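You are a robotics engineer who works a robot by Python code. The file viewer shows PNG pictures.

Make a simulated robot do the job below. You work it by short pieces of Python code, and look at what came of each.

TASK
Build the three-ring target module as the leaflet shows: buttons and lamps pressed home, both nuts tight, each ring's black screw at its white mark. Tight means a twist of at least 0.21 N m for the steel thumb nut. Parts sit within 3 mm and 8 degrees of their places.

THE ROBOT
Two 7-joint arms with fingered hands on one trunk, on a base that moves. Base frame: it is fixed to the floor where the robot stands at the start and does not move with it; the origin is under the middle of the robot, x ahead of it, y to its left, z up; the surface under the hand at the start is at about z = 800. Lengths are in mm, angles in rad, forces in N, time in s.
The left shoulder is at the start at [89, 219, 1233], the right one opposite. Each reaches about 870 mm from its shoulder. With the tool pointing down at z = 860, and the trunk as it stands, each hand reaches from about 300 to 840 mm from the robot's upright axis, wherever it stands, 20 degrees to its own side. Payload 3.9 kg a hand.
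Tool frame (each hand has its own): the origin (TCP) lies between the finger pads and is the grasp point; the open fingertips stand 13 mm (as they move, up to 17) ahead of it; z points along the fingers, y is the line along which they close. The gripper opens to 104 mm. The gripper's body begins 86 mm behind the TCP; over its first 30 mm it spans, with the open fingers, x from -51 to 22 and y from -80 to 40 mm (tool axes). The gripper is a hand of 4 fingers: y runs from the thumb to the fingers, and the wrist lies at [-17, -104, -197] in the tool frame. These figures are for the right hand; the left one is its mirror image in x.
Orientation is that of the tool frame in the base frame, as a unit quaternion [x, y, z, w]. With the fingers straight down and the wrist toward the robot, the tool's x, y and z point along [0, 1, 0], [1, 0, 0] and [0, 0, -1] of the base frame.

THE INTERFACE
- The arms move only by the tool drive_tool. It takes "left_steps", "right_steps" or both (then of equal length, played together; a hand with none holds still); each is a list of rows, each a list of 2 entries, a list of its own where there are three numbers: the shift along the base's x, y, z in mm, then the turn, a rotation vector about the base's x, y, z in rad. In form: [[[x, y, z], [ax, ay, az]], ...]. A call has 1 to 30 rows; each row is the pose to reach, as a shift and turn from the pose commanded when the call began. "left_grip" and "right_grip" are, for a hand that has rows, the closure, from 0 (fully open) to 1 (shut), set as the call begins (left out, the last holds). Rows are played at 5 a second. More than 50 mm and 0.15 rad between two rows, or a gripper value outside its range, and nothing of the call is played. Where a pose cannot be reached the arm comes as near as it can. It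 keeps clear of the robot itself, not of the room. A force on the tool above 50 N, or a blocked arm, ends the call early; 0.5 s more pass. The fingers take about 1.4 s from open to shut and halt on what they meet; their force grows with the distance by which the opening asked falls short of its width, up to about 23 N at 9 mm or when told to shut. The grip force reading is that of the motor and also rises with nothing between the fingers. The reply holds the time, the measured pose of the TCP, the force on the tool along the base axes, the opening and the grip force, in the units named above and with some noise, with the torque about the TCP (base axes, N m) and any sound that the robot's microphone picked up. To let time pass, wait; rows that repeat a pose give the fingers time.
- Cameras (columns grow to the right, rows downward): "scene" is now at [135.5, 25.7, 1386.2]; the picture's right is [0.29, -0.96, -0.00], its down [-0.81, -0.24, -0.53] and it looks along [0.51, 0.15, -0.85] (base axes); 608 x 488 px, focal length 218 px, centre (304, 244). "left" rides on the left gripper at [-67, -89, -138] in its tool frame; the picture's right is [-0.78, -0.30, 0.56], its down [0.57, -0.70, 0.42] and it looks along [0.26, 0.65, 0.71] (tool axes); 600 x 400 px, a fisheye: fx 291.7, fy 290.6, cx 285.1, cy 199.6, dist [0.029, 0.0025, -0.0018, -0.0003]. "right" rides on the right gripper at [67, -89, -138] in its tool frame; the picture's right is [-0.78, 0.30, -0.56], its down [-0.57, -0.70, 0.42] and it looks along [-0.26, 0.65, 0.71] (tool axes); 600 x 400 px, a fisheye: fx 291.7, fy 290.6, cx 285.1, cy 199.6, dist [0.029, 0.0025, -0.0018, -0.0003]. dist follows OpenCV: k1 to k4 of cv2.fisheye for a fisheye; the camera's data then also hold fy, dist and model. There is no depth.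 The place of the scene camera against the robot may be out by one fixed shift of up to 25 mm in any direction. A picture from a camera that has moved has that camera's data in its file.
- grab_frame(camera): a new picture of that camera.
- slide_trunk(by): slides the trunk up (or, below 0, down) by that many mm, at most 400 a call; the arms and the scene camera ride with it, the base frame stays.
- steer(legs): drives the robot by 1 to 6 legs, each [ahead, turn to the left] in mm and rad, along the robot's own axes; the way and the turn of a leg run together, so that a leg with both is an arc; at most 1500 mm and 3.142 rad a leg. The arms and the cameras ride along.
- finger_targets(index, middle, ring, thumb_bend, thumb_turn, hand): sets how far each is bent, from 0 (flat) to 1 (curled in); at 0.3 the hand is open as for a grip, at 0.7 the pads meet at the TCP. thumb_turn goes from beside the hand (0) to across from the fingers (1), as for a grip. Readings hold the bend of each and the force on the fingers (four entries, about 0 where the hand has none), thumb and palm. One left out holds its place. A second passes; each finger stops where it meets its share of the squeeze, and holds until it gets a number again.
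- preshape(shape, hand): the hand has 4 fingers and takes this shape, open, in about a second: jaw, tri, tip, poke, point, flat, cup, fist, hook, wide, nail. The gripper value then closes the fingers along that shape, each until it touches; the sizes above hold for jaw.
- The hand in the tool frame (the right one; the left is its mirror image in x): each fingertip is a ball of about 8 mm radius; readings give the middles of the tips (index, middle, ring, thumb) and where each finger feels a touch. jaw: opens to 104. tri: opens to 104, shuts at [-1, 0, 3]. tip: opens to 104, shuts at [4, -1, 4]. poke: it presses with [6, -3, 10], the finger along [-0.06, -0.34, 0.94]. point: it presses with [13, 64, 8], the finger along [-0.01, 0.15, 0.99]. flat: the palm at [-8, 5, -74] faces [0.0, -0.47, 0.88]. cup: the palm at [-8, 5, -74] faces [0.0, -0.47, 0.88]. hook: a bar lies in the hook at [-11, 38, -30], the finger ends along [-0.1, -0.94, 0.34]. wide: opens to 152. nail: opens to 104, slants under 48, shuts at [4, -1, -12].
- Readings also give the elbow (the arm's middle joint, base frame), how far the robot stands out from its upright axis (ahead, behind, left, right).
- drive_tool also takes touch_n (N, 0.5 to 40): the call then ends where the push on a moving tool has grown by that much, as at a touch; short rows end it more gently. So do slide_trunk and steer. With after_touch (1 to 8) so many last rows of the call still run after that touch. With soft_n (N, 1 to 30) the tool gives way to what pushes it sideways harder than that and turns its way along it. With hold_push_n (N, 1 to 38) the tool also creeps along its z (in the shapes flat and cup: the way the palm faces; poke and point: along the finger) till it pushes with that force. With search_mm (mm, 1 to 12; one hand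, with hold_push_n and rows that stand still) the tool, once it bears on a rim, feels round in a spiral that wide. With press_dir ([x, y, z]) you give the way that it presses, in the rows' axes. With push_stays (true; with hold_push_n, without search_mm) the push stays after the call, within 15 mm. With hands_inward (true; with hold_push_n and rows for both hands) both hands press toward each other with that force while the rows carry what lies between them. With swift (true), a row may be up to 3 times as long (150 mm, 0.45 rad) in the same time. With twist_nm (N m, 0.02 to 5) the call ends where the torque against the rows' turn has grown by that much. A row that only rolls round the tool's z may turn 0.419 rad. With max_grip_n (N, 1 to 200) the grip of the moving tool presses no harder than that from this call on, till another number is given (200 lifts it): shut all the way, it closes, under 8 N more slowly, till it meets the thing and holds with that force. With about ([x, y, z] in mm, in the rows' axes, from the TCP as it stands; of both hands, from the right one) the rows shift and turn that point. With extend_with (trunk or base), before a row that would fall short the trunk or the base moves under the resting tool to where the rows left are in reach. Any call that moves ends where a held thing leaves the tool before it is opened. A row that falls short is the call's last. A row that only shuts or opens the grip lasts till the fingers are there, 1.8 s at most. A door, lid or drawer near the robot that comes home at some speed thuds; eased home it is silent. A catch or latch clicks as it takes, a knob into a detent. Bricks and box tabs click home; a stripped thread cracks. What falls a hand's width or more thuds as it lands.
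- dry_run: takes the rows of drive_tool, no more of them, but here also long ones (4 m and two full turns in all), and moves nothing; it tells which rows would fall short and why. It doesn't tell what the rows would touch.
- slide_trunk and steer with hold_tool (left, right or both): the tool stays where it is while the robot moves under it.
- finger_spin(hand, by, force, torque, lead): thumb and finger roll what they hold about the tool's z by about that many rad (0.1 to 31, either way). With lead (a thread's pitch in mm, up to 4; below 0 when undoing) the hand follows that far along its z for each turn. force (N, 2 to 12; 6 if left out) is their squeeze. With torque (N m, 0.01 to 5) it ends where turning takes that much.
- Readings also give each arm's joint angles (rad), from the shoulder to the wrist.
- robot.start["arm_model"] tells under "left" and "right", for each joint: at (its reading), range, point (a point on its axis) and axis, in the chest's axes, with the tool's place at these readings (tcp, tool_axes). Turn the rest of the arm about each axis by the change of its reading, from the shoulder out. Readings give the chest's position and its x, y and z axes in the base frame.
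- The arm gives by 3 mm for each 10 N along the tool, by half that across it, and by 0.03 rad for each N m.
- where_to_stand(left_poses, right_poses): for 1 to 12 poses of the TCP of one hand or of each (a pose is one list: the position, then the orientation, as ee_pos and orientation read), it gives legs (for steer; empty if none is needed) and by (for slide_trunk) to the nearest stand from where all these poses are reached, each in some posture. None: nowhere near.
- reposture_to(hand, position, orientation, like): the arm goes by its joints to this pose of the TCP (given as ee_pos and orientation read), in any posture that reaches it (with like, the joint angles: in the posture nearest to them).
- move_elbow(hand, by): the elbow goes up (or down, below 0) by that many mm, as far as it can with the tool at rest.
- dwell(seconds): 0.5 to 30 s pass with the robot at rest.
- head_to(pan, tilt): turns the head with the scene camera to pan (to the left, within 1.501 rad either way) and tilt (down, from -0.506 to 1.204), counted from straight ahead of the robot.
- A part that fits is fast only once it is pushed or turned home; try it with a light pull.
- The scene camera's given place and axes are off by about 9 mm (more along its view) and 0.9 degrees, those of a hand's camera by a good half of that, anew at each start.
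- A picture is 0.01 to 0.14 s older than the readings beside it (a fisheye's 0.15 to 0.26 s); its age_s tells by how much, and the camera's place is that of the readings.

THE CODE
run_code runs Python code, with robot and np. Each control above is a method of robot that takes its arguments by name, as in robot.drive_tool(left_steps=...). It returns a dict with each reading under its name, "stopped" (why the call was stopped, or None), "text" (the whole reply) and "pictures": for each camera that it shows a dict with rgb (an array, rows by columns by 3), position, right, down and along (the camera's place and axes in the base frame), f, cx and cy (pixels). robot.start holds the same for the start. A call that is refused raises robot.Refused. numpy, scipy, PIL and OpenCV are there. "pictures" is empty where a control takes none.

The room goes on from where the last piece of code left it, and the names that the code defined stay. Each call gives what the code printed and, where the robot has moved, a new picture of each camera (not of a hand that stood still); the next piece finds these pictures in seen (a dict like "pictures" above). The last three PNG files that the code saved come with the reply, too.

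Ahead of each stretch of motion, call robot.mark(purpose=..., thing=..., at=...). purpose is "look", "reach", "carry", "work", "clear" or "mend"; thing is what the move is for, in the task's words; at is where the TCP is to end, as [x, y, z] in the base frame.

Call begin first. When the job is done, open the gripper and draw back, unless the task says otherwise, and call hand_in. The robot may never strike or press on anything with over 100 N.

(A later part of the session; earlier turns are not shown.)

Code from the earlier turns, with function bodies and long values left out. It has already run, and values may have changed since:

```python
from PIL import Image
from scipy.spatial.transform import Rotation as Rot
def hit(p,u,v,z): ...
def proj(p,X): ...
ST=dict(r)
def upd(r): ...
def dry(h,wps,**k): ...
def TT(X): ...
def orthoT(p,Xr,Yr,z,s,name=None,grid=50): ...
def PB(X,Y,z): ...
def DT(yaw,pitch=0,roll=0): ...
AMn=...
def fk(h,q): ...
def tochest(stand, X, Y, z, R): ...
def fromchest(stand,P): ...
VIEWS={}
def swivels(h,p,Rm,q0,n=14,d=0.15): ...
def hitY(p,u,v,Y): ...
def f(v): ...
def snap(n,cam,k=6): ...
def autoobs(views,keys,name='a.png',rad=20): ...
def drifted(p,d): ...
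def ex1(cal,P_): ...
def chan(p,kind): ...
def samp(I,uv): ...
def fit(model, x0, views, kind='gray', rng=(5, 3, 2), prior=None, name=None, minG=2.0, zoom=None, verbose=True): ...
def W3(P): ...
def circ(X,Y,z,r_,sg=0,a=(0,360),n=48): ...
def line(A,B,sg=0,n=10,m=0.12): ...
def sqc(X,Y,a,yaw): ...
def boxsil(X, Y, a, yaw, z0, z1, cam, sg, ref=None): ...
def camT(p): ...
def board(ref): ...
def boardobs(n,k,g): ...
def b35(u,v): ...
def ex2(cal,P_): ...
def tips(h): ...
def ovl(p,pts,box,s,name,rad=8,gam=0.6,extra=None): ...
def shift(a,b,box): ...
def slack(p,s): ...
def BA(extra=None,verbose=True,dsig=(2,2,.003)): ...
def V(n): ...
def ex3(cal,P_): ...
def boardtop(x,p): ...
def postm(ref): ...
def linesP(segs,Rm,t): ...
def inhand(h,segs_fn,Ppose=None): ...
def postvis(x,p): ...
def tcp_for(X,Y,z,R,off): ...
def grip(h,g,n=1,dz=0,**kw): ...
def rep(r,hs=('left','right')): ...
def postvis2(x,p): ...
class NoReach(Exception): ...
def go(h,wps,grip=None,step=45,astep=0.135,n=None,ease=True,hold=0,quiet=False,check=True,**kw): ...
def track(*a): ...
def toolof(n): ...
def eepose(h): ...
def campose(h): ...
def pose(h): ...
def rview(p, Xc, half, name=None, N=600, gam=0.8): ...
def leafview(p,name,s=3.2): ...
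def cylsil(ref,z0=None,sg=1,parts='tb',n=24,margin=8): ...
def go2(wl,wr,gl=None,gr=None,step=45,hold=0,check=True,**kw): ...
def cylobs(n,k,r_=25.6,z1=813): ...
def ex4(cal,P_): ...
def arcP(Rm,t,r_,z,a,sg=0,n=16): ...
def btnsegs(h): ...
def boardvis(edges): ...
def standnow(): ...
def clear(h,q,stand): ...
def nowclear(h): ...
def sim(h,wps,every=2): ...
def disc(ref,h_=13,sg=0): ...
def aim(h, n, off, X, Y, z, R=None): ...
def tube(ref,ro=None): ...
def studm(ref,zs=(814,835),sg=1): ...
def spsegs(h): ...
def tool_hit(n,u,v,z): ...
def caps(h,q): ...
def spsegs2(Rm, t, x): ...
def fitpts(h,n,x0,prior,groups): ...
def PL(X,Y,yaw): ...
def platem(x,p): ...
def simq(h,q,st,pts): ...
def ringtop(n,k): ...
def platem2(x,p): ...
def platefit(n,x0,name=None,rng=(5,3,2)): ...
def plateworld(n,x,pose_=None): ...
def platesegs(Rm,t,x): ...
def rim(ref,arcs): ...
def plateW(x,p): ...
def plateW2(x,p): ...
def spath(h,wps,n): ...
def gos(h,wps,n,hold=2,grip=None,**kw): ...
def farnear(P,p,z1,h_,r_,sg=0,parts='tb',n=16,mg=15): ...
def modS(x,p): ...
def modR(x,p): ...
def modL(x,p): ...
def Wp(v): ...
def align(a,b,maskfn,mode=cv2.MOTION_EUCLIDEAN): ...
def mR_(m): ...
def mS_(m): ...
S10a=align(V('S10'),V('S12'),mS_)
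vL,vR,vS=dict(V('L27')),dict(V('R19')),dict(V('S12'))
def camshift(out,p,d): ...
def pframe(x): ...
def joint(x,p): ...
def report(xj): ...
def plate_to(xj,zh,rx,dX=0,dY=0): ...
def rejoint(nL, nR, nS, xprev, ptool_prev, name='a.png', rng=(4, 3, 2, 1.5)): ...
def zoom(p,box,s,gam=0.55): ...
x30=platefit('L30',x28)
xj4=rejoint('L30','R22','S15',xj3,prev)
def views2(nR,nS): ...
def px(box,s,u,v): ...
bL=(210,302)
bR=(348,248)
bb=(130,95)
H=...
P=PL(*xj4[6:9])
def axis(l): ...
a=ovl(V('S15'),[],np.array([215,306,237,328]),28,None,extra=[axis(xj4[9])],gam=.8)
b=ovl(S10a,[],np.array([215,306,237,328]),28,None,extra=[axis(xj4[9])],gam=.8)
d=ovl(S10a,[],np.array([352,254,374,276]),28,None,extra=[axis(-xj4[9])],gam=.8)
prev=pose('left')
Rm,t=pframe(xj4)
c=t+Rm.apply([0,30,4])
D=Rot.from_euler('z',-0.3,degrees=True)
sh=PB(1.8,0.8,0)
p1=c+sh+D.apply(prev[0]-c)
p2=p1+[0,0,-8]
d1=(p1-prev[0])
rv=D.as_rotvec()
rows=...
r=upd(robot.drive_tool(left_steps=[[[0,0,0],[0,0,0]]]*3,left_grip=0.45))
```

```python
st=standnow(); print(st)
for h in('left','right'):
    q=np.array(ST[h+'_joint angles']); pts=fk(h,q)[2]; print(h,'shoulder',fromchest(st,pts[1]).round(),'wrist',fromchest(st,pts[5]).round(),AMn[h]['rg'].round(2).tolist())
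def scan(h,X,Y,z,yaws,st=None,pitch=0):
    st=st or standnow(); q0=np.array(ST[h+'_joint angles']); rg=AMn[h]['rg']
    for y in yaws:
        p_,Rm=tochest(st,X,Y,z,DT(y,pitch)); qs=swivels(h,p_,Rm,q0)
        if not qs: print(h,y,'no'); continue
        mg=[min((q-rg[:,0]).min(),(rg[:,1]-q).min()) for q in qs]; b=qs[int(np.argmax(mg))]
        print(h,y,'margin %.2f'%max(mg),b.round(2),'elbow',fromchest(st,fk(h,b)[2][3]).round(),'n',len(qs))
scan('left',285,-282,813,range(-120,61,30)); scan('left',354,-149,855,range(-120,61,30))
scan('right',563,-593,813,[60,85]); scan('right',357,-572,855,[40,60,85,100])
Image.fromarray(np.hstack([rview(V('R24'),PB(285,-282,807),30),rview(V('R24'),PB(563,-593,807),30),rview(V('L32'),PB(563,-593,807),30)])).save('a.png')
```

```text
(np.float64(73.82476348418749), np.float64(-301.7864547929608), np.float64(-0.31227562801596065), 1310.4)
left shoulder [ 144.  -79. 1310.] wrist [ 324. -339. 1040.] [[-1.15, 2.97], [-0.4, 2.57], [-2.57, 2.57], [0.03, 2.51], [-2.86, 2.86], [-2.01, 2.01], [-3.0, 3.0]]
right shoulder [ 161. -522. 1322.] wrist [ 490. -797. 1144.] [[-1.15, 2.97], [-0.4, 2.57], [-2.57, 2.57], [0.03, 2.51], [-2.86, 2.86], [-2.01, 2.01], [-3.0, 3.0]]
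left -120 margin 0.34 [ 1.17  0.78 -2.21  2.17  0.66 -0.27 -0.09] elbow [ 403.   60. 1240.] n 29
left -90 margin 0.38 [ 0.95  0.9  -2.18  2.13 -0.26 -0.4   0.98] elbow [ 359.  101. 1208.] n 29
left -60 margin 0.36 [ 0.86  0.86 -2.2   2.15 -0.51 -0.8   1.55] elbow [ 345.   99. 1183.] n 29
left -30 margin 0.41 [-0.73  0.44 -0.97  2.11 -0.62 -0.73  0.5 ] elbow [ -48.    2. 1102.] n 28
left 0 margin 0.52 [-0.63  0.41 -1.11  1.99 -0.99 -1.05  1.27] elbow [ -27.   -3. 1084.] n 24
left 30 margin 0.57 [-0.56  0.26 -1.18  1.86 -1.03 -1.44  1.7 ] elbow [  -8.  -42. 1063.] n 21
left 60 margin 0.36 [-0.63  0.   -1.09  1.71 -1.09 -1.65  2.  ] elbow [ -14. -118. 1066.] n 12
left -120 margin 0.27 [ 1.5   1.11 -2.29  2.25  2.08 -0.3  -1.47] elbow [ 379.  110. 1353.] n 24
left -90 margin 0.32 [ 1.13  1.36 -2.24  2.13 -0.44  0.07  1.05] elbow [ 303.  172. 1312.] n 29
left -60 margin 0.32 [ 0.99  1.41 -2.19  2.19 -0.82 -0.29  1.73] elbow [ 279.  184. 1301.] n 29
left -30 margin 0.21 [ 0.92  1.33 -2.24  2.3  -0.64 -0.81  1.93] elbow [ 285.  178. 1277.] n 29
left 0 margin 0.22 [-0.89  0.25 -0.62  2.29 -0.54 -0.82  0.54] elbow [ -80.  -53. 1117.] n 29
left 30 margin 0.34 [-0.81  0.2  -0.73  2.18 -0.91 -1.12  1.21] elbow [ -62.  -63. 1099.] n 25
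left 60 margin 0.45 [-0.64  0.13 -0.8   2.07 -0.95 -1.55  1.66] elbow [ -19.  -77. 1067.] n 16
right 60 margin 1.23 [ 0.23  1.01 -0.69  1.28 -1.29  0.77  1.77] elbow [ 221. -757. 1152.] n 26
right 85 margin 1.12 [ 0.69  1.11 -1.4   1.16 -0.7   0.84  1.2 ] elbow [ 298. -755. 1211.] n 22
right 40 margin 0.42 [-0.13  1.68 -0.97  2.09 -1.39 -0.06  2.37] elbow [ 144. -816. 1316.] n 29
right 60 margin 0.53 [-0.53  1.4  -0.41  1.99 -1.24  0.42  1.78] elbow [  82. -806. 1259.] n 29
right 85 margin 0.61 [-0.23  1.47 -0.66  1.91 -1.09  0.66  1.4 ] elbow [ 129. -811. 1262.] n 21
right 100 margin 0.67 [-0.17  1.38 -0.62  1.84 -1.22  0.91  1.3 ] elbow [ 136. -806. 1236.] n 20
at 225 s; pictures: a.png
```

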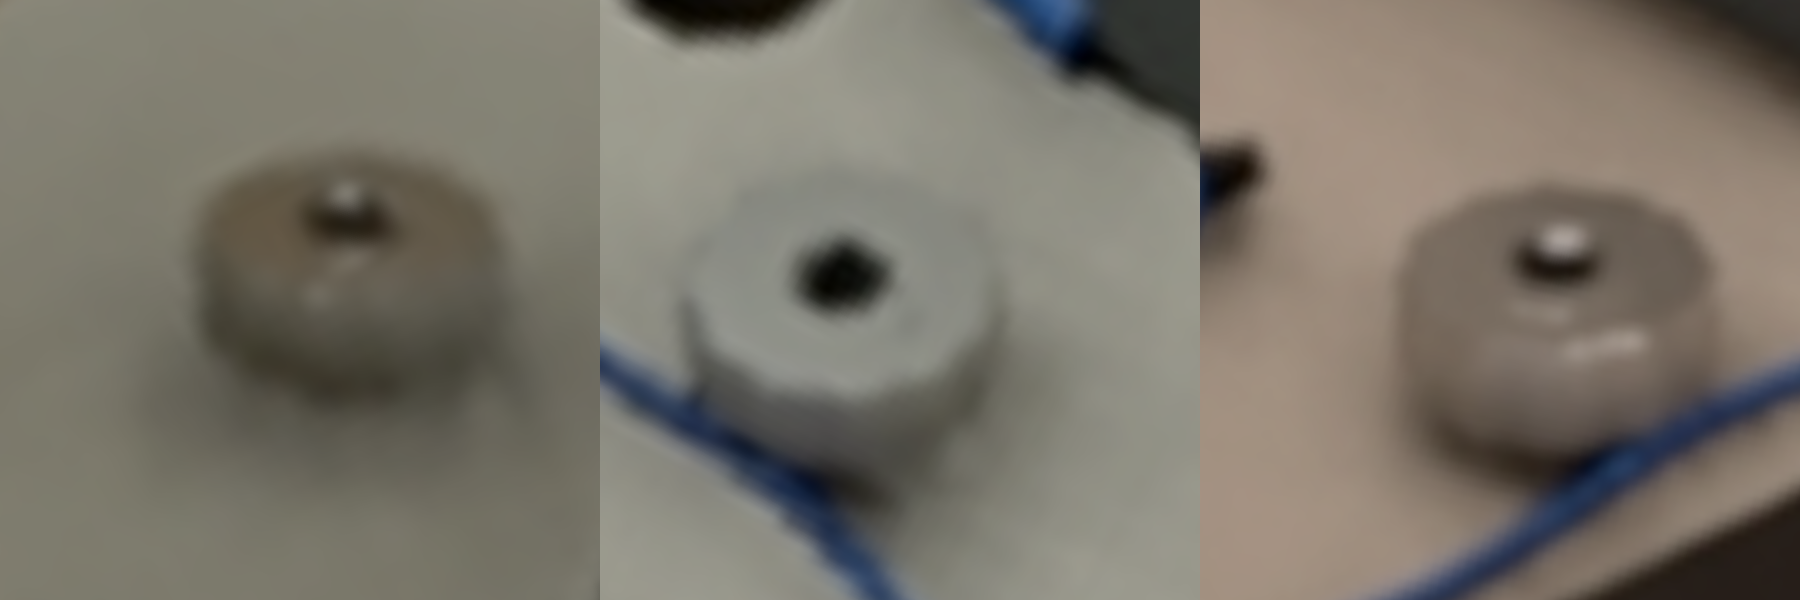

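```python
wl=[(PB(455,-352,905),DT(-8,7)),(PB(360,-310,915),DT(-50,2)),(PB(285,-282,885),DT(-85))]
wr=[(PB(560,-597,885),DT(85))]
dry('left',wl); dry('right',wr); sim('left',wl,3)
```

```text
left 13 rows: every row is in reach
left fingertips at the last pose, as now bent (base frame): [[353.0, -231.0, 881.0], [373.0, -224.0, 881.0], [394.0, -216.0, 886.0], [337.0, -158.0, 884.0]]
right 5 rows: every row is in reach
right fingertips at the last pose, as now bent (base frame): [[684.0, -386.0, 882.0], [705.0, -383.0, 883.0], [732.0, -424.0, 940.0], [709.0, -462.0, 883.0]]
[ 457.9 -353.3  893. ] True [-0.02  0.25 -1.15  1.93 -0.61 -1.31  1.12] 1023 [('mid/L', 65), ('ringf/L', 82), ('thumb/L', 96)]
[ 412.8 -333.4  909.4] True [-0.03  0.49 -1.17  2.2  -0.37 -1.21  0.82] 1042 [('mid/L', 110), ('ringf/L', 118), ('palm/L', 139)]
[ 363.5 -311.5  914.6] True [ 0.01  0.75 -1.21  2.39 -0.09 -1.07  0.56] 1080 [('ringf/L', 155), ('mid/L', 156), ('palm/L', 178)]
[ 316.3 -293.7  897.5] True [ 0.11  0.96 -1.31  2.46  0.14 -0.89  0.27] 1123 [('ringf/L', 186), ('mid/L', 191), ('palm/L', 207)]
[ 285. -282.  885.] True [ 0.53  1.1  -1.71  2.46  0.18 -0.69  0.34] 1183 [('ringf/L', 208), ('mid/L', 219), ('palm/L', 227)]
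at 225 s; pictures: scene
```

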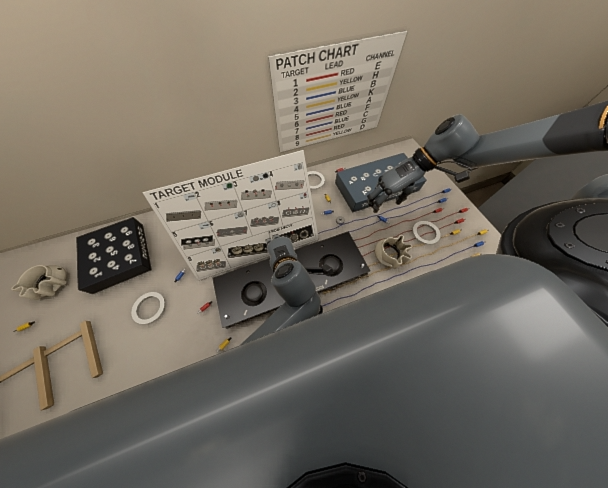

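```python
wl=[(PB(458,-354,888),DT(-5,8)),(PB(360,-312,885),DT(-45,2)),(PB(283,-284,862),DT(-82))]
wr=[(PB(560,-597,875),DT(85))]
robot.mark(purpose='reach',thing='thumb nuts',at=PB(283,-284,862).round().tolist())
go2(wl,wr,step=40)
r=upd(robot.preshape(shape='tip',hand='right')); print(ST['right_fingertips'],ST['right_finger_gap'])
r=upd(robot.preshape(shape='tip',hand='left')); print(ST['left_fingertips'],ST['left_finger_gap']); rep(r)
snap('L33','left'); snap('R25','right'); snap('S18','scene'); nowclear('left'); nowclear('right')
Image.fromarray(zoom(V('L33'),(0,0,600,400),2,.7)).save('a.png'); Image.fromarray(zoom(V('R25'),(0,0,600,400),2,.7)).save('b.png')
```

```text
t 228.2 stopped: None
  left T [ 282.2 -283.2  863.5] yawT -82.1 tiltT [-0.1  0. ] F [ 0.4 -0.  -0.1] Tq [-0.02 -0.03 -0.02] gap 58.2 gf 0.1 [0.0, 0.0, 0.0, 0.0, 0.0, 0.0]
  right T [ 560.  -597.4  875.9] yawT 84.7 tiltT [-0.1 -0. ] F [-0.1 -0.5 -0.2] Tq [-0.02  0.01  0.  ] gap 62.4 gf 0.1 [0.0, 0.0, 0.0, 0.0, 0.0, 0.0]
[[11.9, 55.4, 4.9], [-11.7, -3.7, -42.9], [-29.5, -6.7, -53.5], [-0.2, -58.3, 0.7]] 94.7
[[-11.2, 57.5, 3.3], [10.5, -3.4, -41.5], [30.4, -7.1, -50.3], [-0.3, -58.8, 0.6]] 95.5
t 230.0 stopped: None
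  left T [ 282.4 -283.2  863.5] yawT -82.1 tiltT [0. 0.] F [0.1 1.  0.3] Tq [-0.01  0.02  0.  ] gap 95.5 gf 0.1 [0.1, 0.0, 0.0, 0.0, 0.0, 0.0]
  right T [ 559.9 -597.4  875.9] yawT 84.7 tiltT [-0.1 -0. ] F [ 0.1 -0.5 -0.8] Tq [ 0.01 -0.    0.01] gap 94.4 gf 0.0 [0.1, 0.0, 0.0, 0.0, 0.0, 0.0]
left [0.243, 1.037, -1.504, 2.409, 0.183, -0.742, 0.18] elbow [ 208.8  154.  1147.1] [('ringf/L', 200), ('mid/L', 214), ('palm/L', 219)]
right [1.101, 1.295, -1.932, 1.415, -0.335, 0.733, 1.093] elbow [ 314.8 -764.3 1300.3] [('thumb/B1', 27), ('mid/L', 41), ('palm/L', 59)]
at 231 s; pictures: scene, right, left, a.png, b.png
```

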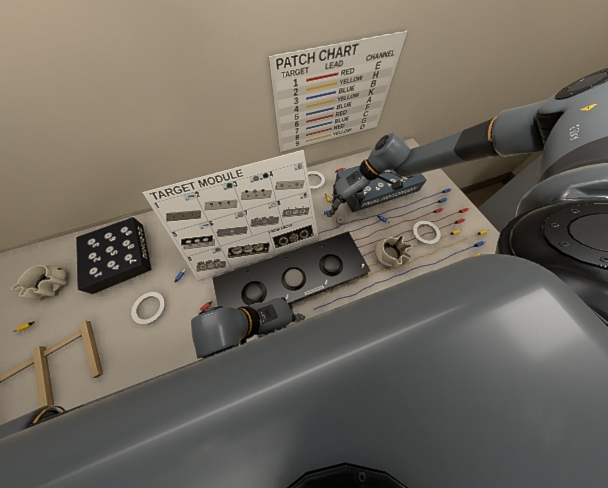

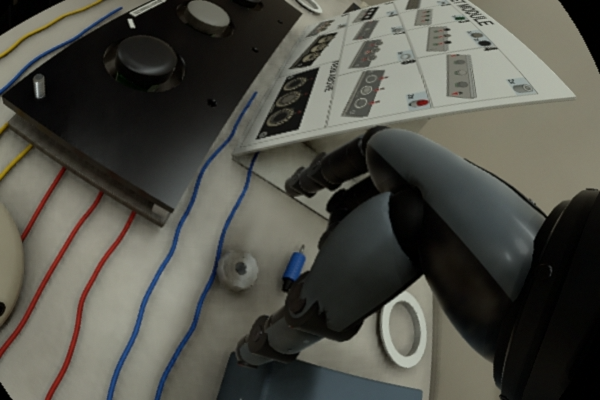

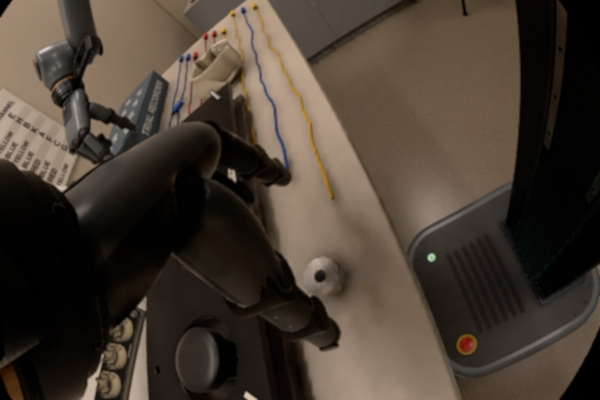

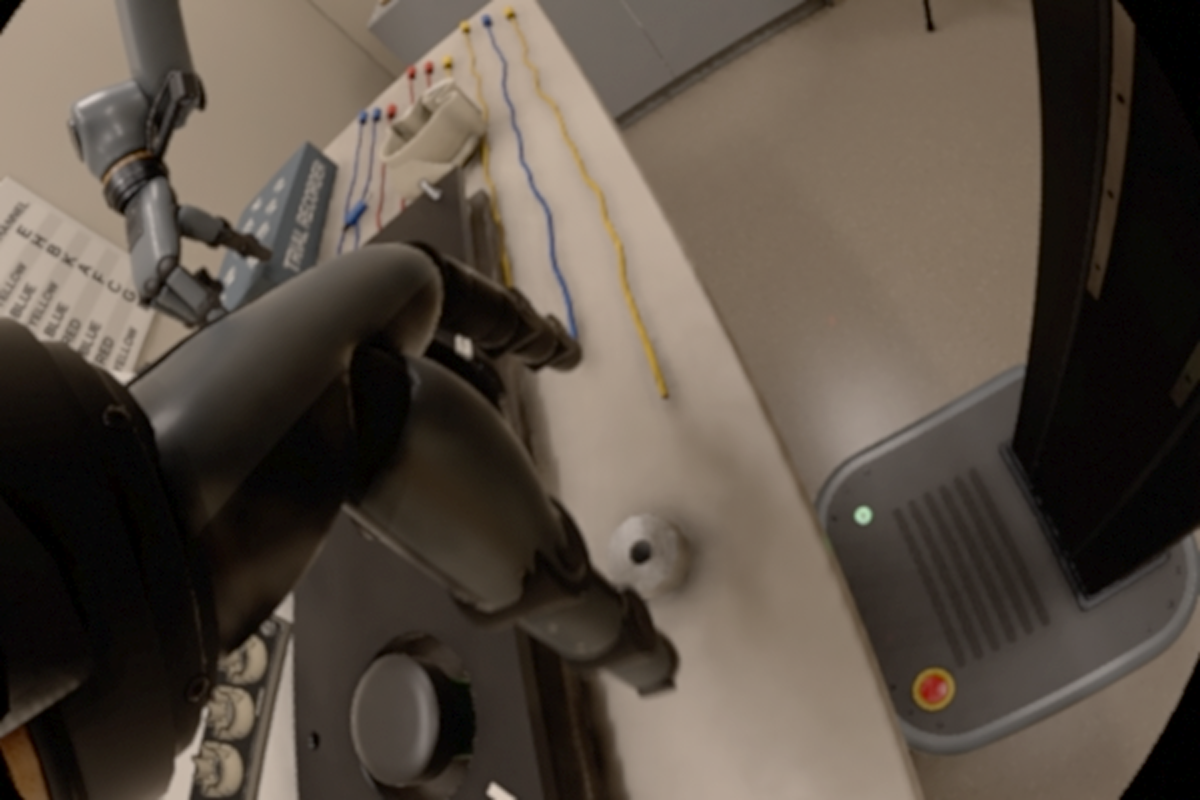

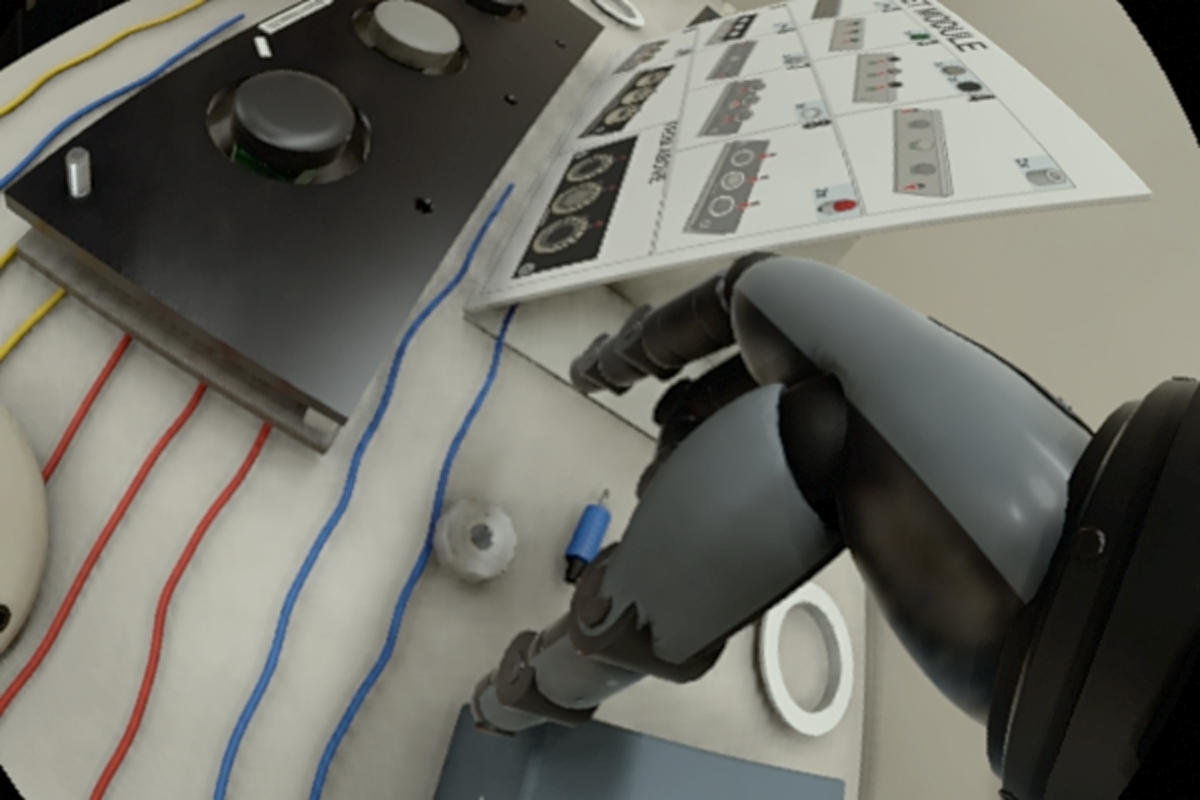

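```python
def nutm(ref):
    def m(x,p):
        X,Y,r_,z1,ri=x; c=camT(p); a=np.degrees(np.arctan2(c[1]-ref[1],c[0]-ref[0]))
        return [circ(X,Y,z1,ri,0,n=16),circ(X,Y,z1,r_,0,(a+95,a+265),16),circ(X,Y,800,r_,0,(a-80,a+80),16)]
    return m
print(H(V('L33'),(320,276),814),H(V('R25'),(240.3,268.3),814),H(V('R24'),(292,242),814))
a=H(V('L33'),(320,276),814); n1=fit(nutm(a),[a[0],a[1],15.5,814,4],[V('L33')],'gray',prior=[3,3,1,1,1],rng=(3,2),minG=1,name='a.png')
a=H(V('R25'),(240.3,268.3),814); n2=fit(nutm(a),[a[0],a[1],15.5,814,4],[V('R25'),V('R24')],'gray',prior=[3,3,1,1,1],rng=(3,2),minG=1,name='b.png')
orthoT(V('R25'),(510,630),(-660,-530),803,6,'c.png',grid=10)
```

```text
[ 287.7 -275.1  814. ] [ 557.2 -592.2  814. ] [ 557.  -591.5  814. ]
fit [ 287.28 -274.92   14.72  815.24    4.66] n [40] med 0.21
fit [ 557.57 -590.62   15.26  812.15    4.62] n [44, 42] med 0.22
at 231 s; pictures: a.png, b.png, c.png
```

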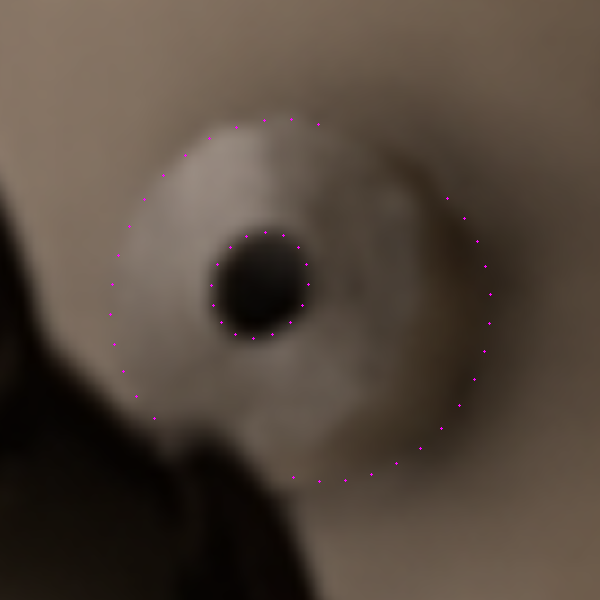

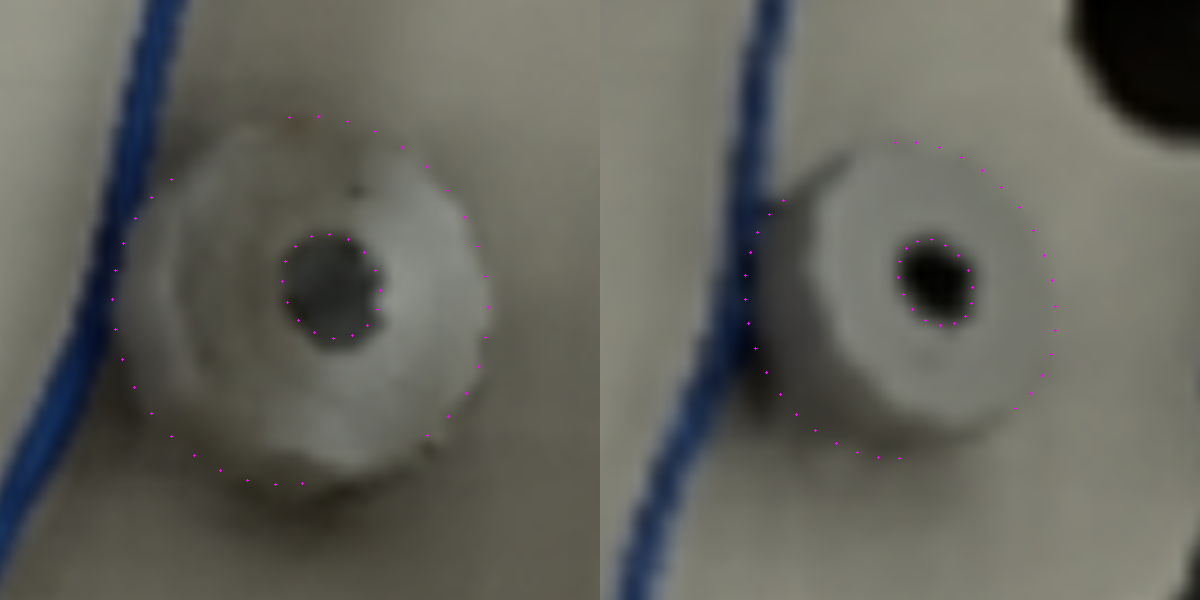

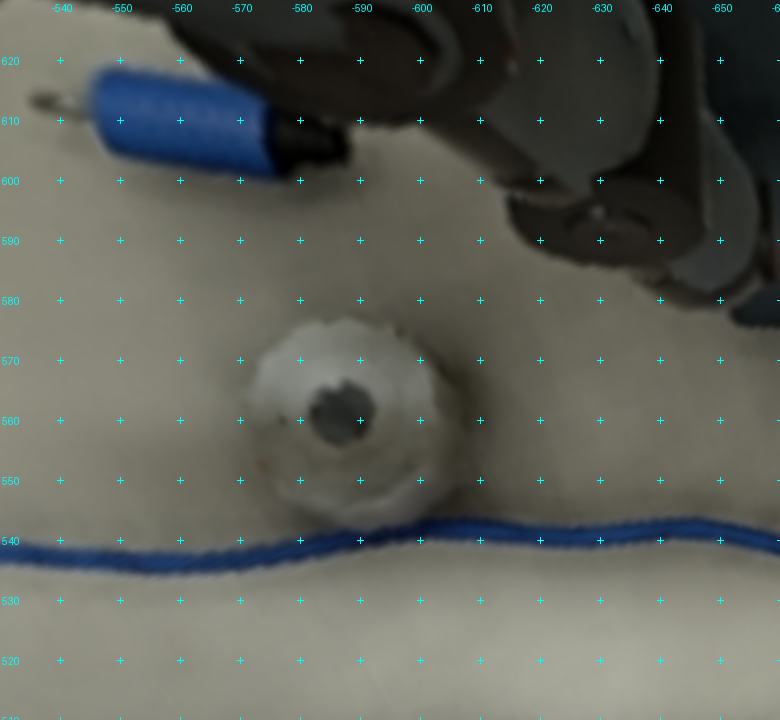

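```python
RL=DT(-82); RR=DT(85)
pl=tcp_for(288,-275,816,RL,(-4.5,-0.8)); pr=tcp_for(557,-591.2,816,RR,(4.5,-0.8))
robot.mark(purpose='reach',thing='thumb nuts',at=pl.round().tolist())
go2([(pl+[0,0,20],RL),(pl,RL)],[(pr+[0,0,25],RR),(pr,RR)],gl=0.52,gr=0.52,step=14,hold=2)
print(ST['left_fingertips'],ST['right_fingertips'])
snap('L34','left'); snap('R26','right')
for n,nn in(('L34',(287.5,-275)),('R26',(557.5,-591))):
    h=VIEWS[n]['cam']; p0,R0_=toolof(n); tips=[p0+R0_.apply(ST[h+'_fingertips'][i]) for i in(0,3)]; print(h,[TT(t) for t in tips],TT(np.mean(tips,0)))
    uv=proj(V(n),PB(*nn,814)); box=np.r_[uv-70,uv+70].round()
    ovl(V(n),tips,box,6,n+'.png',extra=[circ(*nn,814,15)[0],circ(*nn,814,4.6,n=12)[0]])
```

```text
t 232.9 stopped: None
  left T [ 292.6 -276.4  814.7] yawT -82.2 tiltT [-0.  0.] F [ 0.3 -0.3  1. ] Tq [ 0.04 -0.    0.  ] gap 49.9 gf 0.1 [0.0, 0.0, 0.1, 0.0, 0.0, 0.0]
  right T [ 562.1 -589.9  815.3] yawT 85.3 tiltT [-0.1  0. ] F [0.5 0.1 0.4] Tq [ 0.01 -0.01  0.02] gap 48.9 gf 0.2 [0.1, 0.1, 0.0, 0.0, 0.0, 0.0]
[[-10.6, 32.4, 4.0], [10.8, -2.9, -45.4], [29.7, -7.1, -54.4], [0.0, -33.8, 2.4]] [[9.9, 32.0, 3.7], [-10.8, -3.6, -45.4], [-29.5, -6.7, -53.5], [-1.3, -33.6, 2.4]]
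left [array([ 286.5, -310.2,  810.3]), array([ 288.1, -243.2,  811.9])] [ 287.3 -276.7  811.1]
right [array([ 555.1, -558. ,  811.6]), array([ 560.9, -624.3,  812.9])] [ 558.  -591.2  812.2]
at 233 s; pictures: scene, right, left, L34.png, R26.png
```

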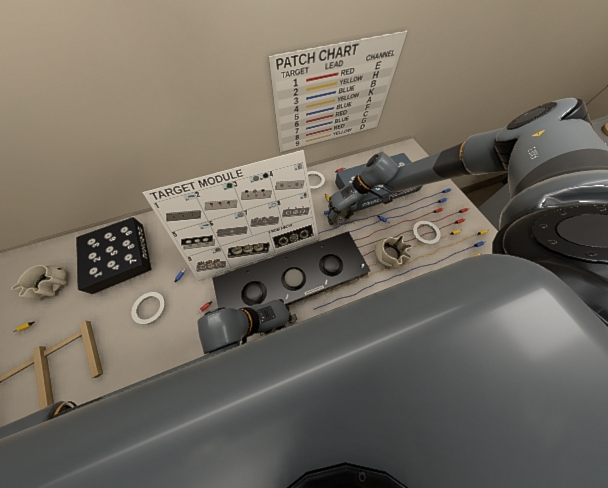

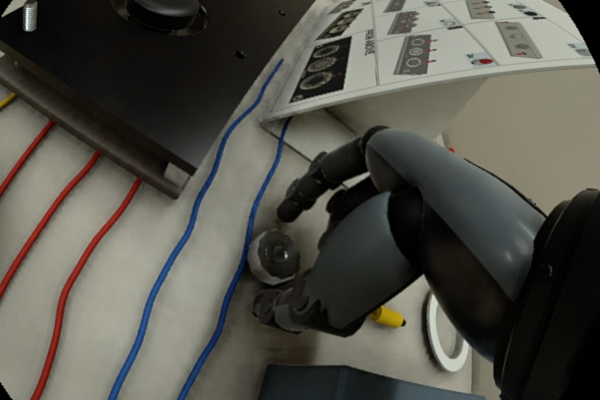

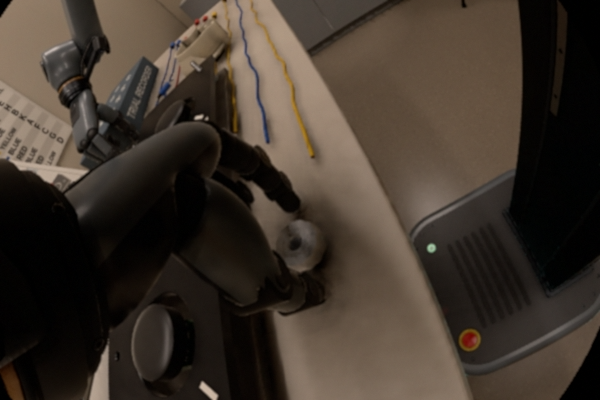

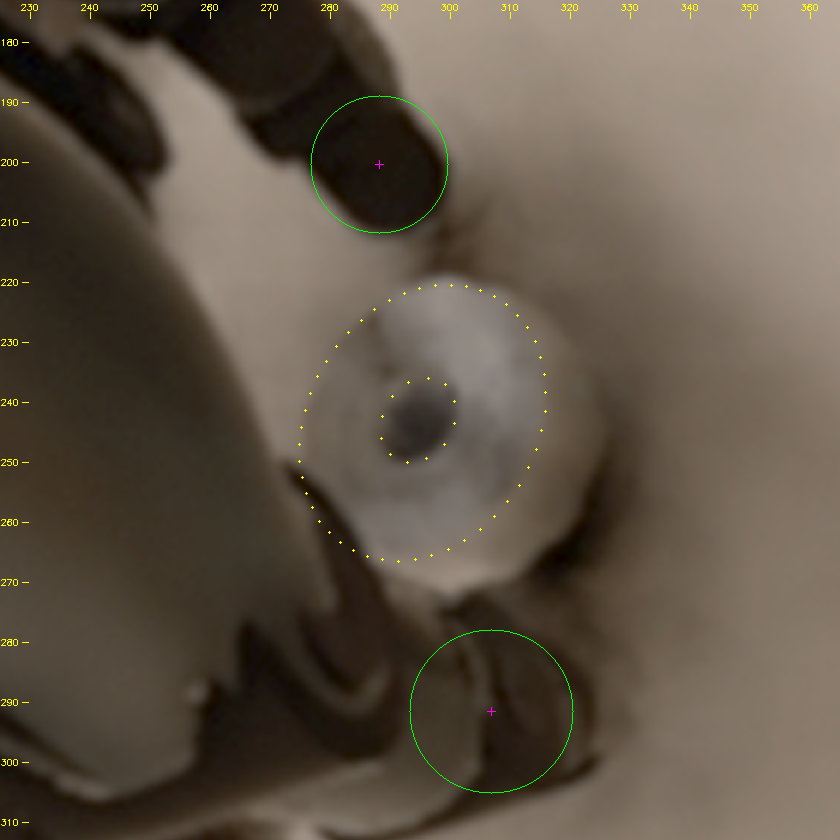

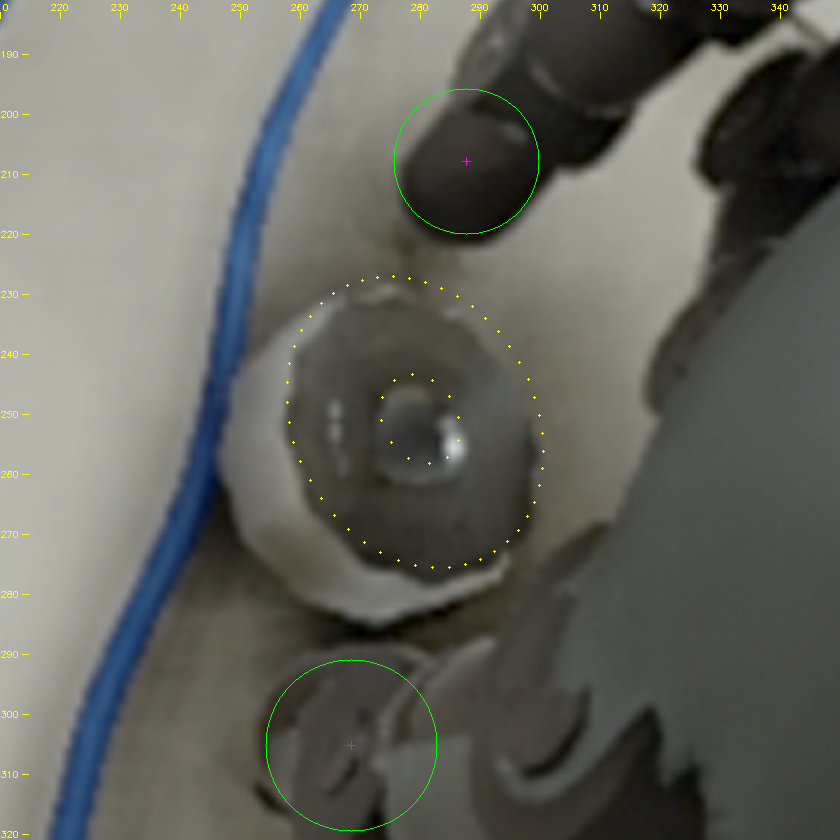

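```python
a=PB(0.2,1.2,-1.3).tolist(); b=PB(-1.1,-1.1,-2.0).tolist()
r=upd(robot.drive_tool(left_steps=[[a,[0,0,0]]]*2,right_steps=[[b,[0,0,0]]]*2,left_grip=1,right_grip=1,max_grip_n=10)); rep(r)
r=upd(robot.dwell(seconds=0.5)); rep(r)
print(ST['left_fingertips'],ST['right_fingertips'],ST['left_touch'],ST['right_touch'])
snap('L35','left'); snap('R27','right')
def showtips(n,c,rad=15,box=70,s=6):
    h=VIEWS[n]['cam']; p0,R0_=toolof(n); tips=[p0+R0_.apply(ST[h+'_fingertips'][i]) for i in(0,3)]; m=TT(np.mean(tips,0)); print(h,[TT(t) for t in tips],m)
    uv=proj(V(n),PB(m[0],m[1],c)); bx=np.r_[uv-box,uv+box].round()
    return ovl(V(n),tips,bx,s,None,extra=[circ(m[0],m[1],c,rad)[0],circ(m[0],m[1],c,4.6,n=12)[0]])
Image.fromarray(np.hstack([showtips('L35',814),showtips('R27',814)])).save('a.png')
```

```text
t 233.7 stopped: None
  left T [ 292.9 -275.2  812.3] yawT -82.1 tiltT [-0.   0.1] F [-0.1  0.9  0.4] Tq [0.03 0.01 0.02] gap 32.9 gf 0.1 [0.0, 0.0, 0.1, 0.0, 0.8, 0.0]
  right T [ 560.4 -590.9  814.2] yawT 85.3 tiltT [-0.1  0. ] F [-0.6 -0.   0.7] Tq [0. 0. 0.] gap 35.1 gf 0.0 [0.1, 0.0, 0.0, 0.1, 0.0, 0.0]
t 234.2 stopped: None
  left T [ 293.1 -274.9  811.9] yawT -82.1 tiltT [-0.   0.1] F [-0.6  0.4 -0.6] Tq [0.01 0.02 0.03] gap 27.8 gf 10.2 [6.1, 0.0, 0.1, 0.0, 6.1, 0.1]
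  right T [ 560.5 -591.   814. ] yawT 85.3 tiltT [-0.2  0. ] F [-0.4  0.5 -0.2] Tq [ 0.02 -0.01 -0.01] gap 28.9 gf 10.2 [3.9, 0.0, 0.0, 0.0, 4.1, 0.1]
[[-9.4, 20.2, 4.1], [11.0, -3.6, -47.6], [28.8, -6.3, -55.7], [-0.6, -22.2, 2.6]] [[7.5, 18.7, 3.8], [-11.7, -4.3, -47.1], [-30.1, -7.3, -55.4], [0.0, -24.4, 3.1]] [[-8.1, 15.2, 3.7], None, None, [-1.4, -15.8, 3.0]] [[7.6, 13.9, 4.0], None, None, [-0.1, -17.2, 2.9]]
left [array([ 286.7, -296.3,  807.3]), array([ 289.6, -253.1,  808.8])] [ 288.2 -274.7  808. ]
right [array([ 554.6, -572.1,  810.8]), array([ 558.4, -615.7,  811.6])] [ 556.5 -593.9  811.2]
at 234 s; pictures: scene, right, left, a.png
```

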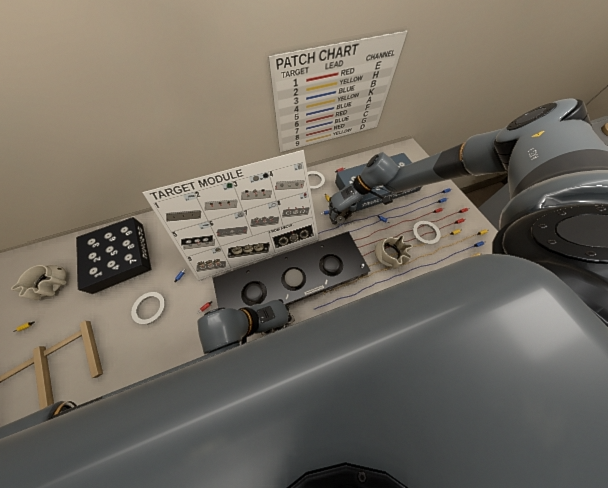

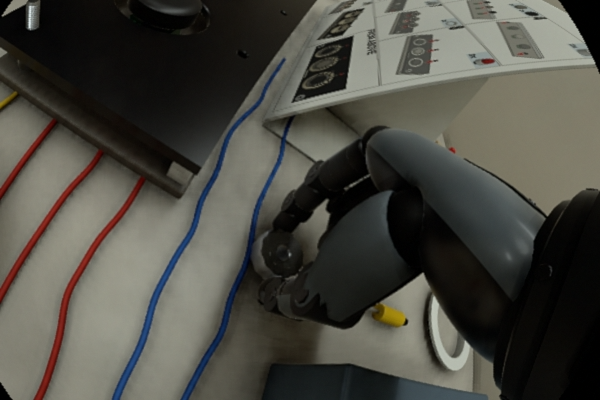

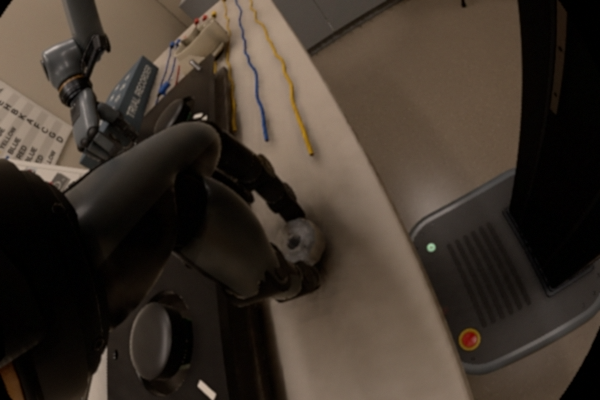

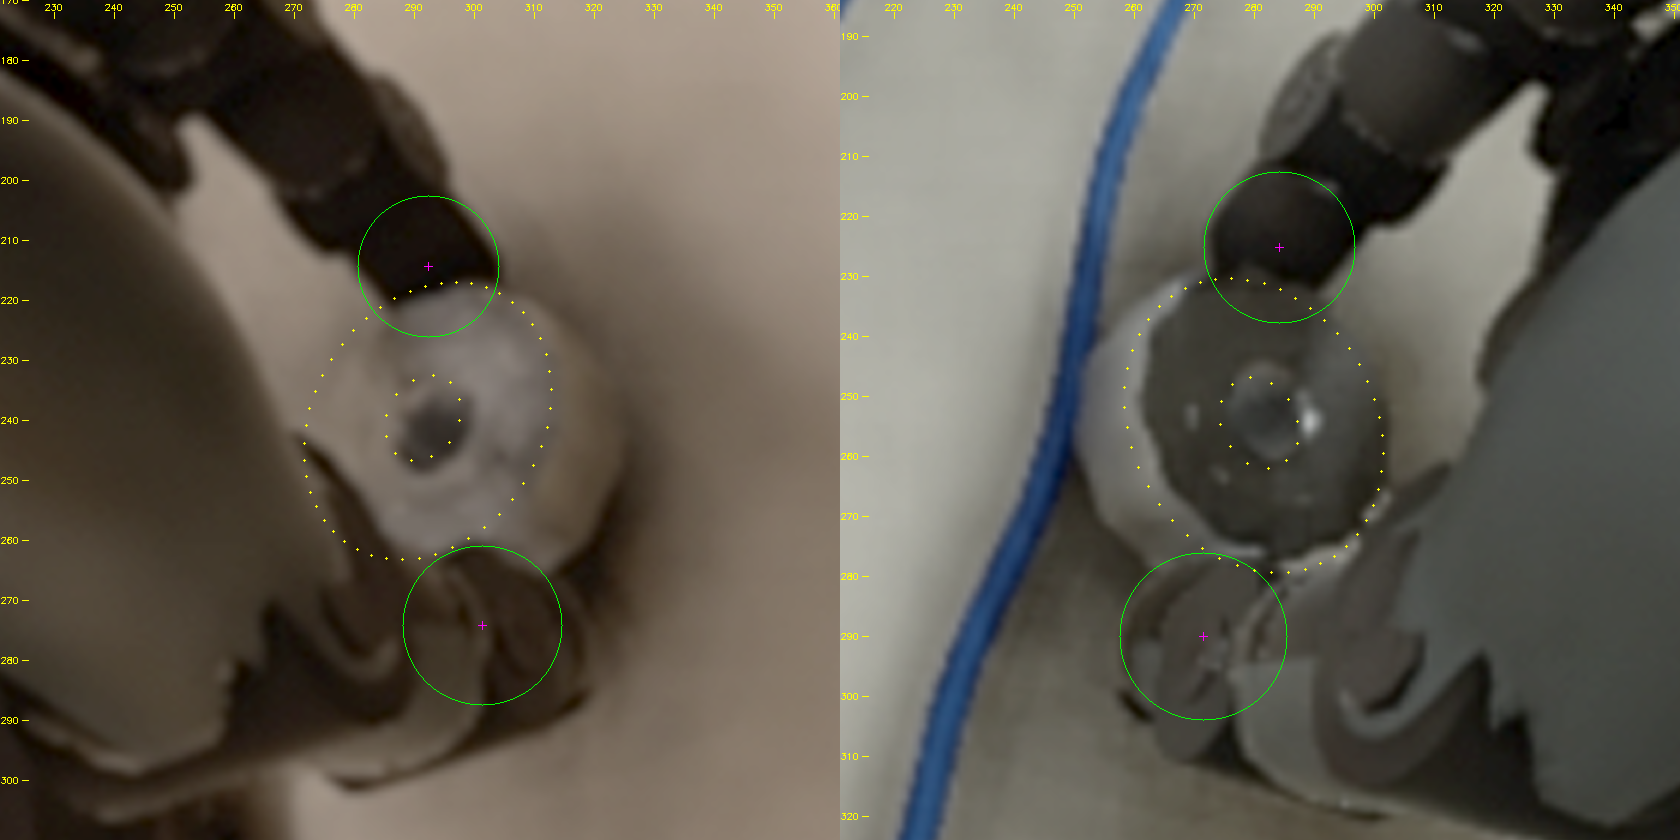

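```python
RL=DT(-92); RR=DT(85)
pl=tcp_for(354,-149,890,RL,(-4.5,-0.5)); pr=tcp_for(358,-572,892,RR,(3,-2))
wl=[(PB(294,-273,845),DT(-84)),(PB(325,-235,868),DT(-90)),(pl,RL)]
wr=[(PB(558,-591,850),RR),(PB(520,-588,880),RR),(pr,RR)]
sim('left',wl,2)
robot.mark(purpose='carry',thing='thumb nuts',at=pl.round().tolist())
go2(wl,wr,step=28,hold=3)
snap('L36','left'); snap('R28','right'); snap('S19','scene')
print(ST['left_fingertips'],ST['right_fingertips'])
Image.fromarray(np.hstack([zoom(V('L36'),(230,170,380,340),5,.6),zoom(V('R28'),(190,170,340,340),5,.6)])).save('a.png')
```

```text
[ 293.8 -273.4  837.8] True [ 0.28  1.04 -1.51  2.33  0.25 -0.66  0.13] 1147 [('ringf/L', 179), ('palm/L', 196), ('mid/L', 197)]
[ 319.6 -241.7  864. ] True [ 0.47  1.2  -1.55  2.41  0.51 -0.58 -0.02] 1201 [('ringf/L', 169), ('mid/L', 180), ('palm/L', 187)]
[ 340.1 -196.6  877.9] True [ 0.63  1.38 -1.61  2.46  0.77 -0.47 -0.22] 1257 [('ringf/L', 159), ('mid/L', 167), ('thumb/L', 175)]
[ 358.5 -149.7  890. ] True [ 1.04  1.51 -1.96  2.46  1.1  -0.3  -0.46] 1325 [('ringf/L', 150), ('mid/L', 156), ('thumb/L', 164)]
t 237.1 stopped: None
  left T [ 357.9 -150.4  890.6] yawT -91.7 tiltT [ 0.1 -0.3] F [-0.2  0.3 -1.1] Tq [-0.03  0.01  0.02] gap 26.5 gf 9.8 [9.1, 0.0, 0.0, 0.1, 9.1, 0.0]
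  right T [ 362.6 -570.5  892.2] yawT 85.2 tiltT [0.2 0.3] F [ 0.6 -0.3 -0.4] Tq [-0.01 -0.01 -0.01] gap 27.4 gf 9.7 [9.0, 0.0, 0.0, 0.0, 8.9, 0.0]
[[-8.6, 19.4, 3.9], [10.5, -3.6, -57.2], [29.8, -4.9, -64.0], [-0.6, -22.2, 2.6]] [[7.5, 18.7, 3.8], [-11.3, -3.2, -56.9], [-29.9, -5.4, -63.6], [-0.6, -21.7, 2.2]]
at 237 s; pictures: scene, right, left, a.png
```

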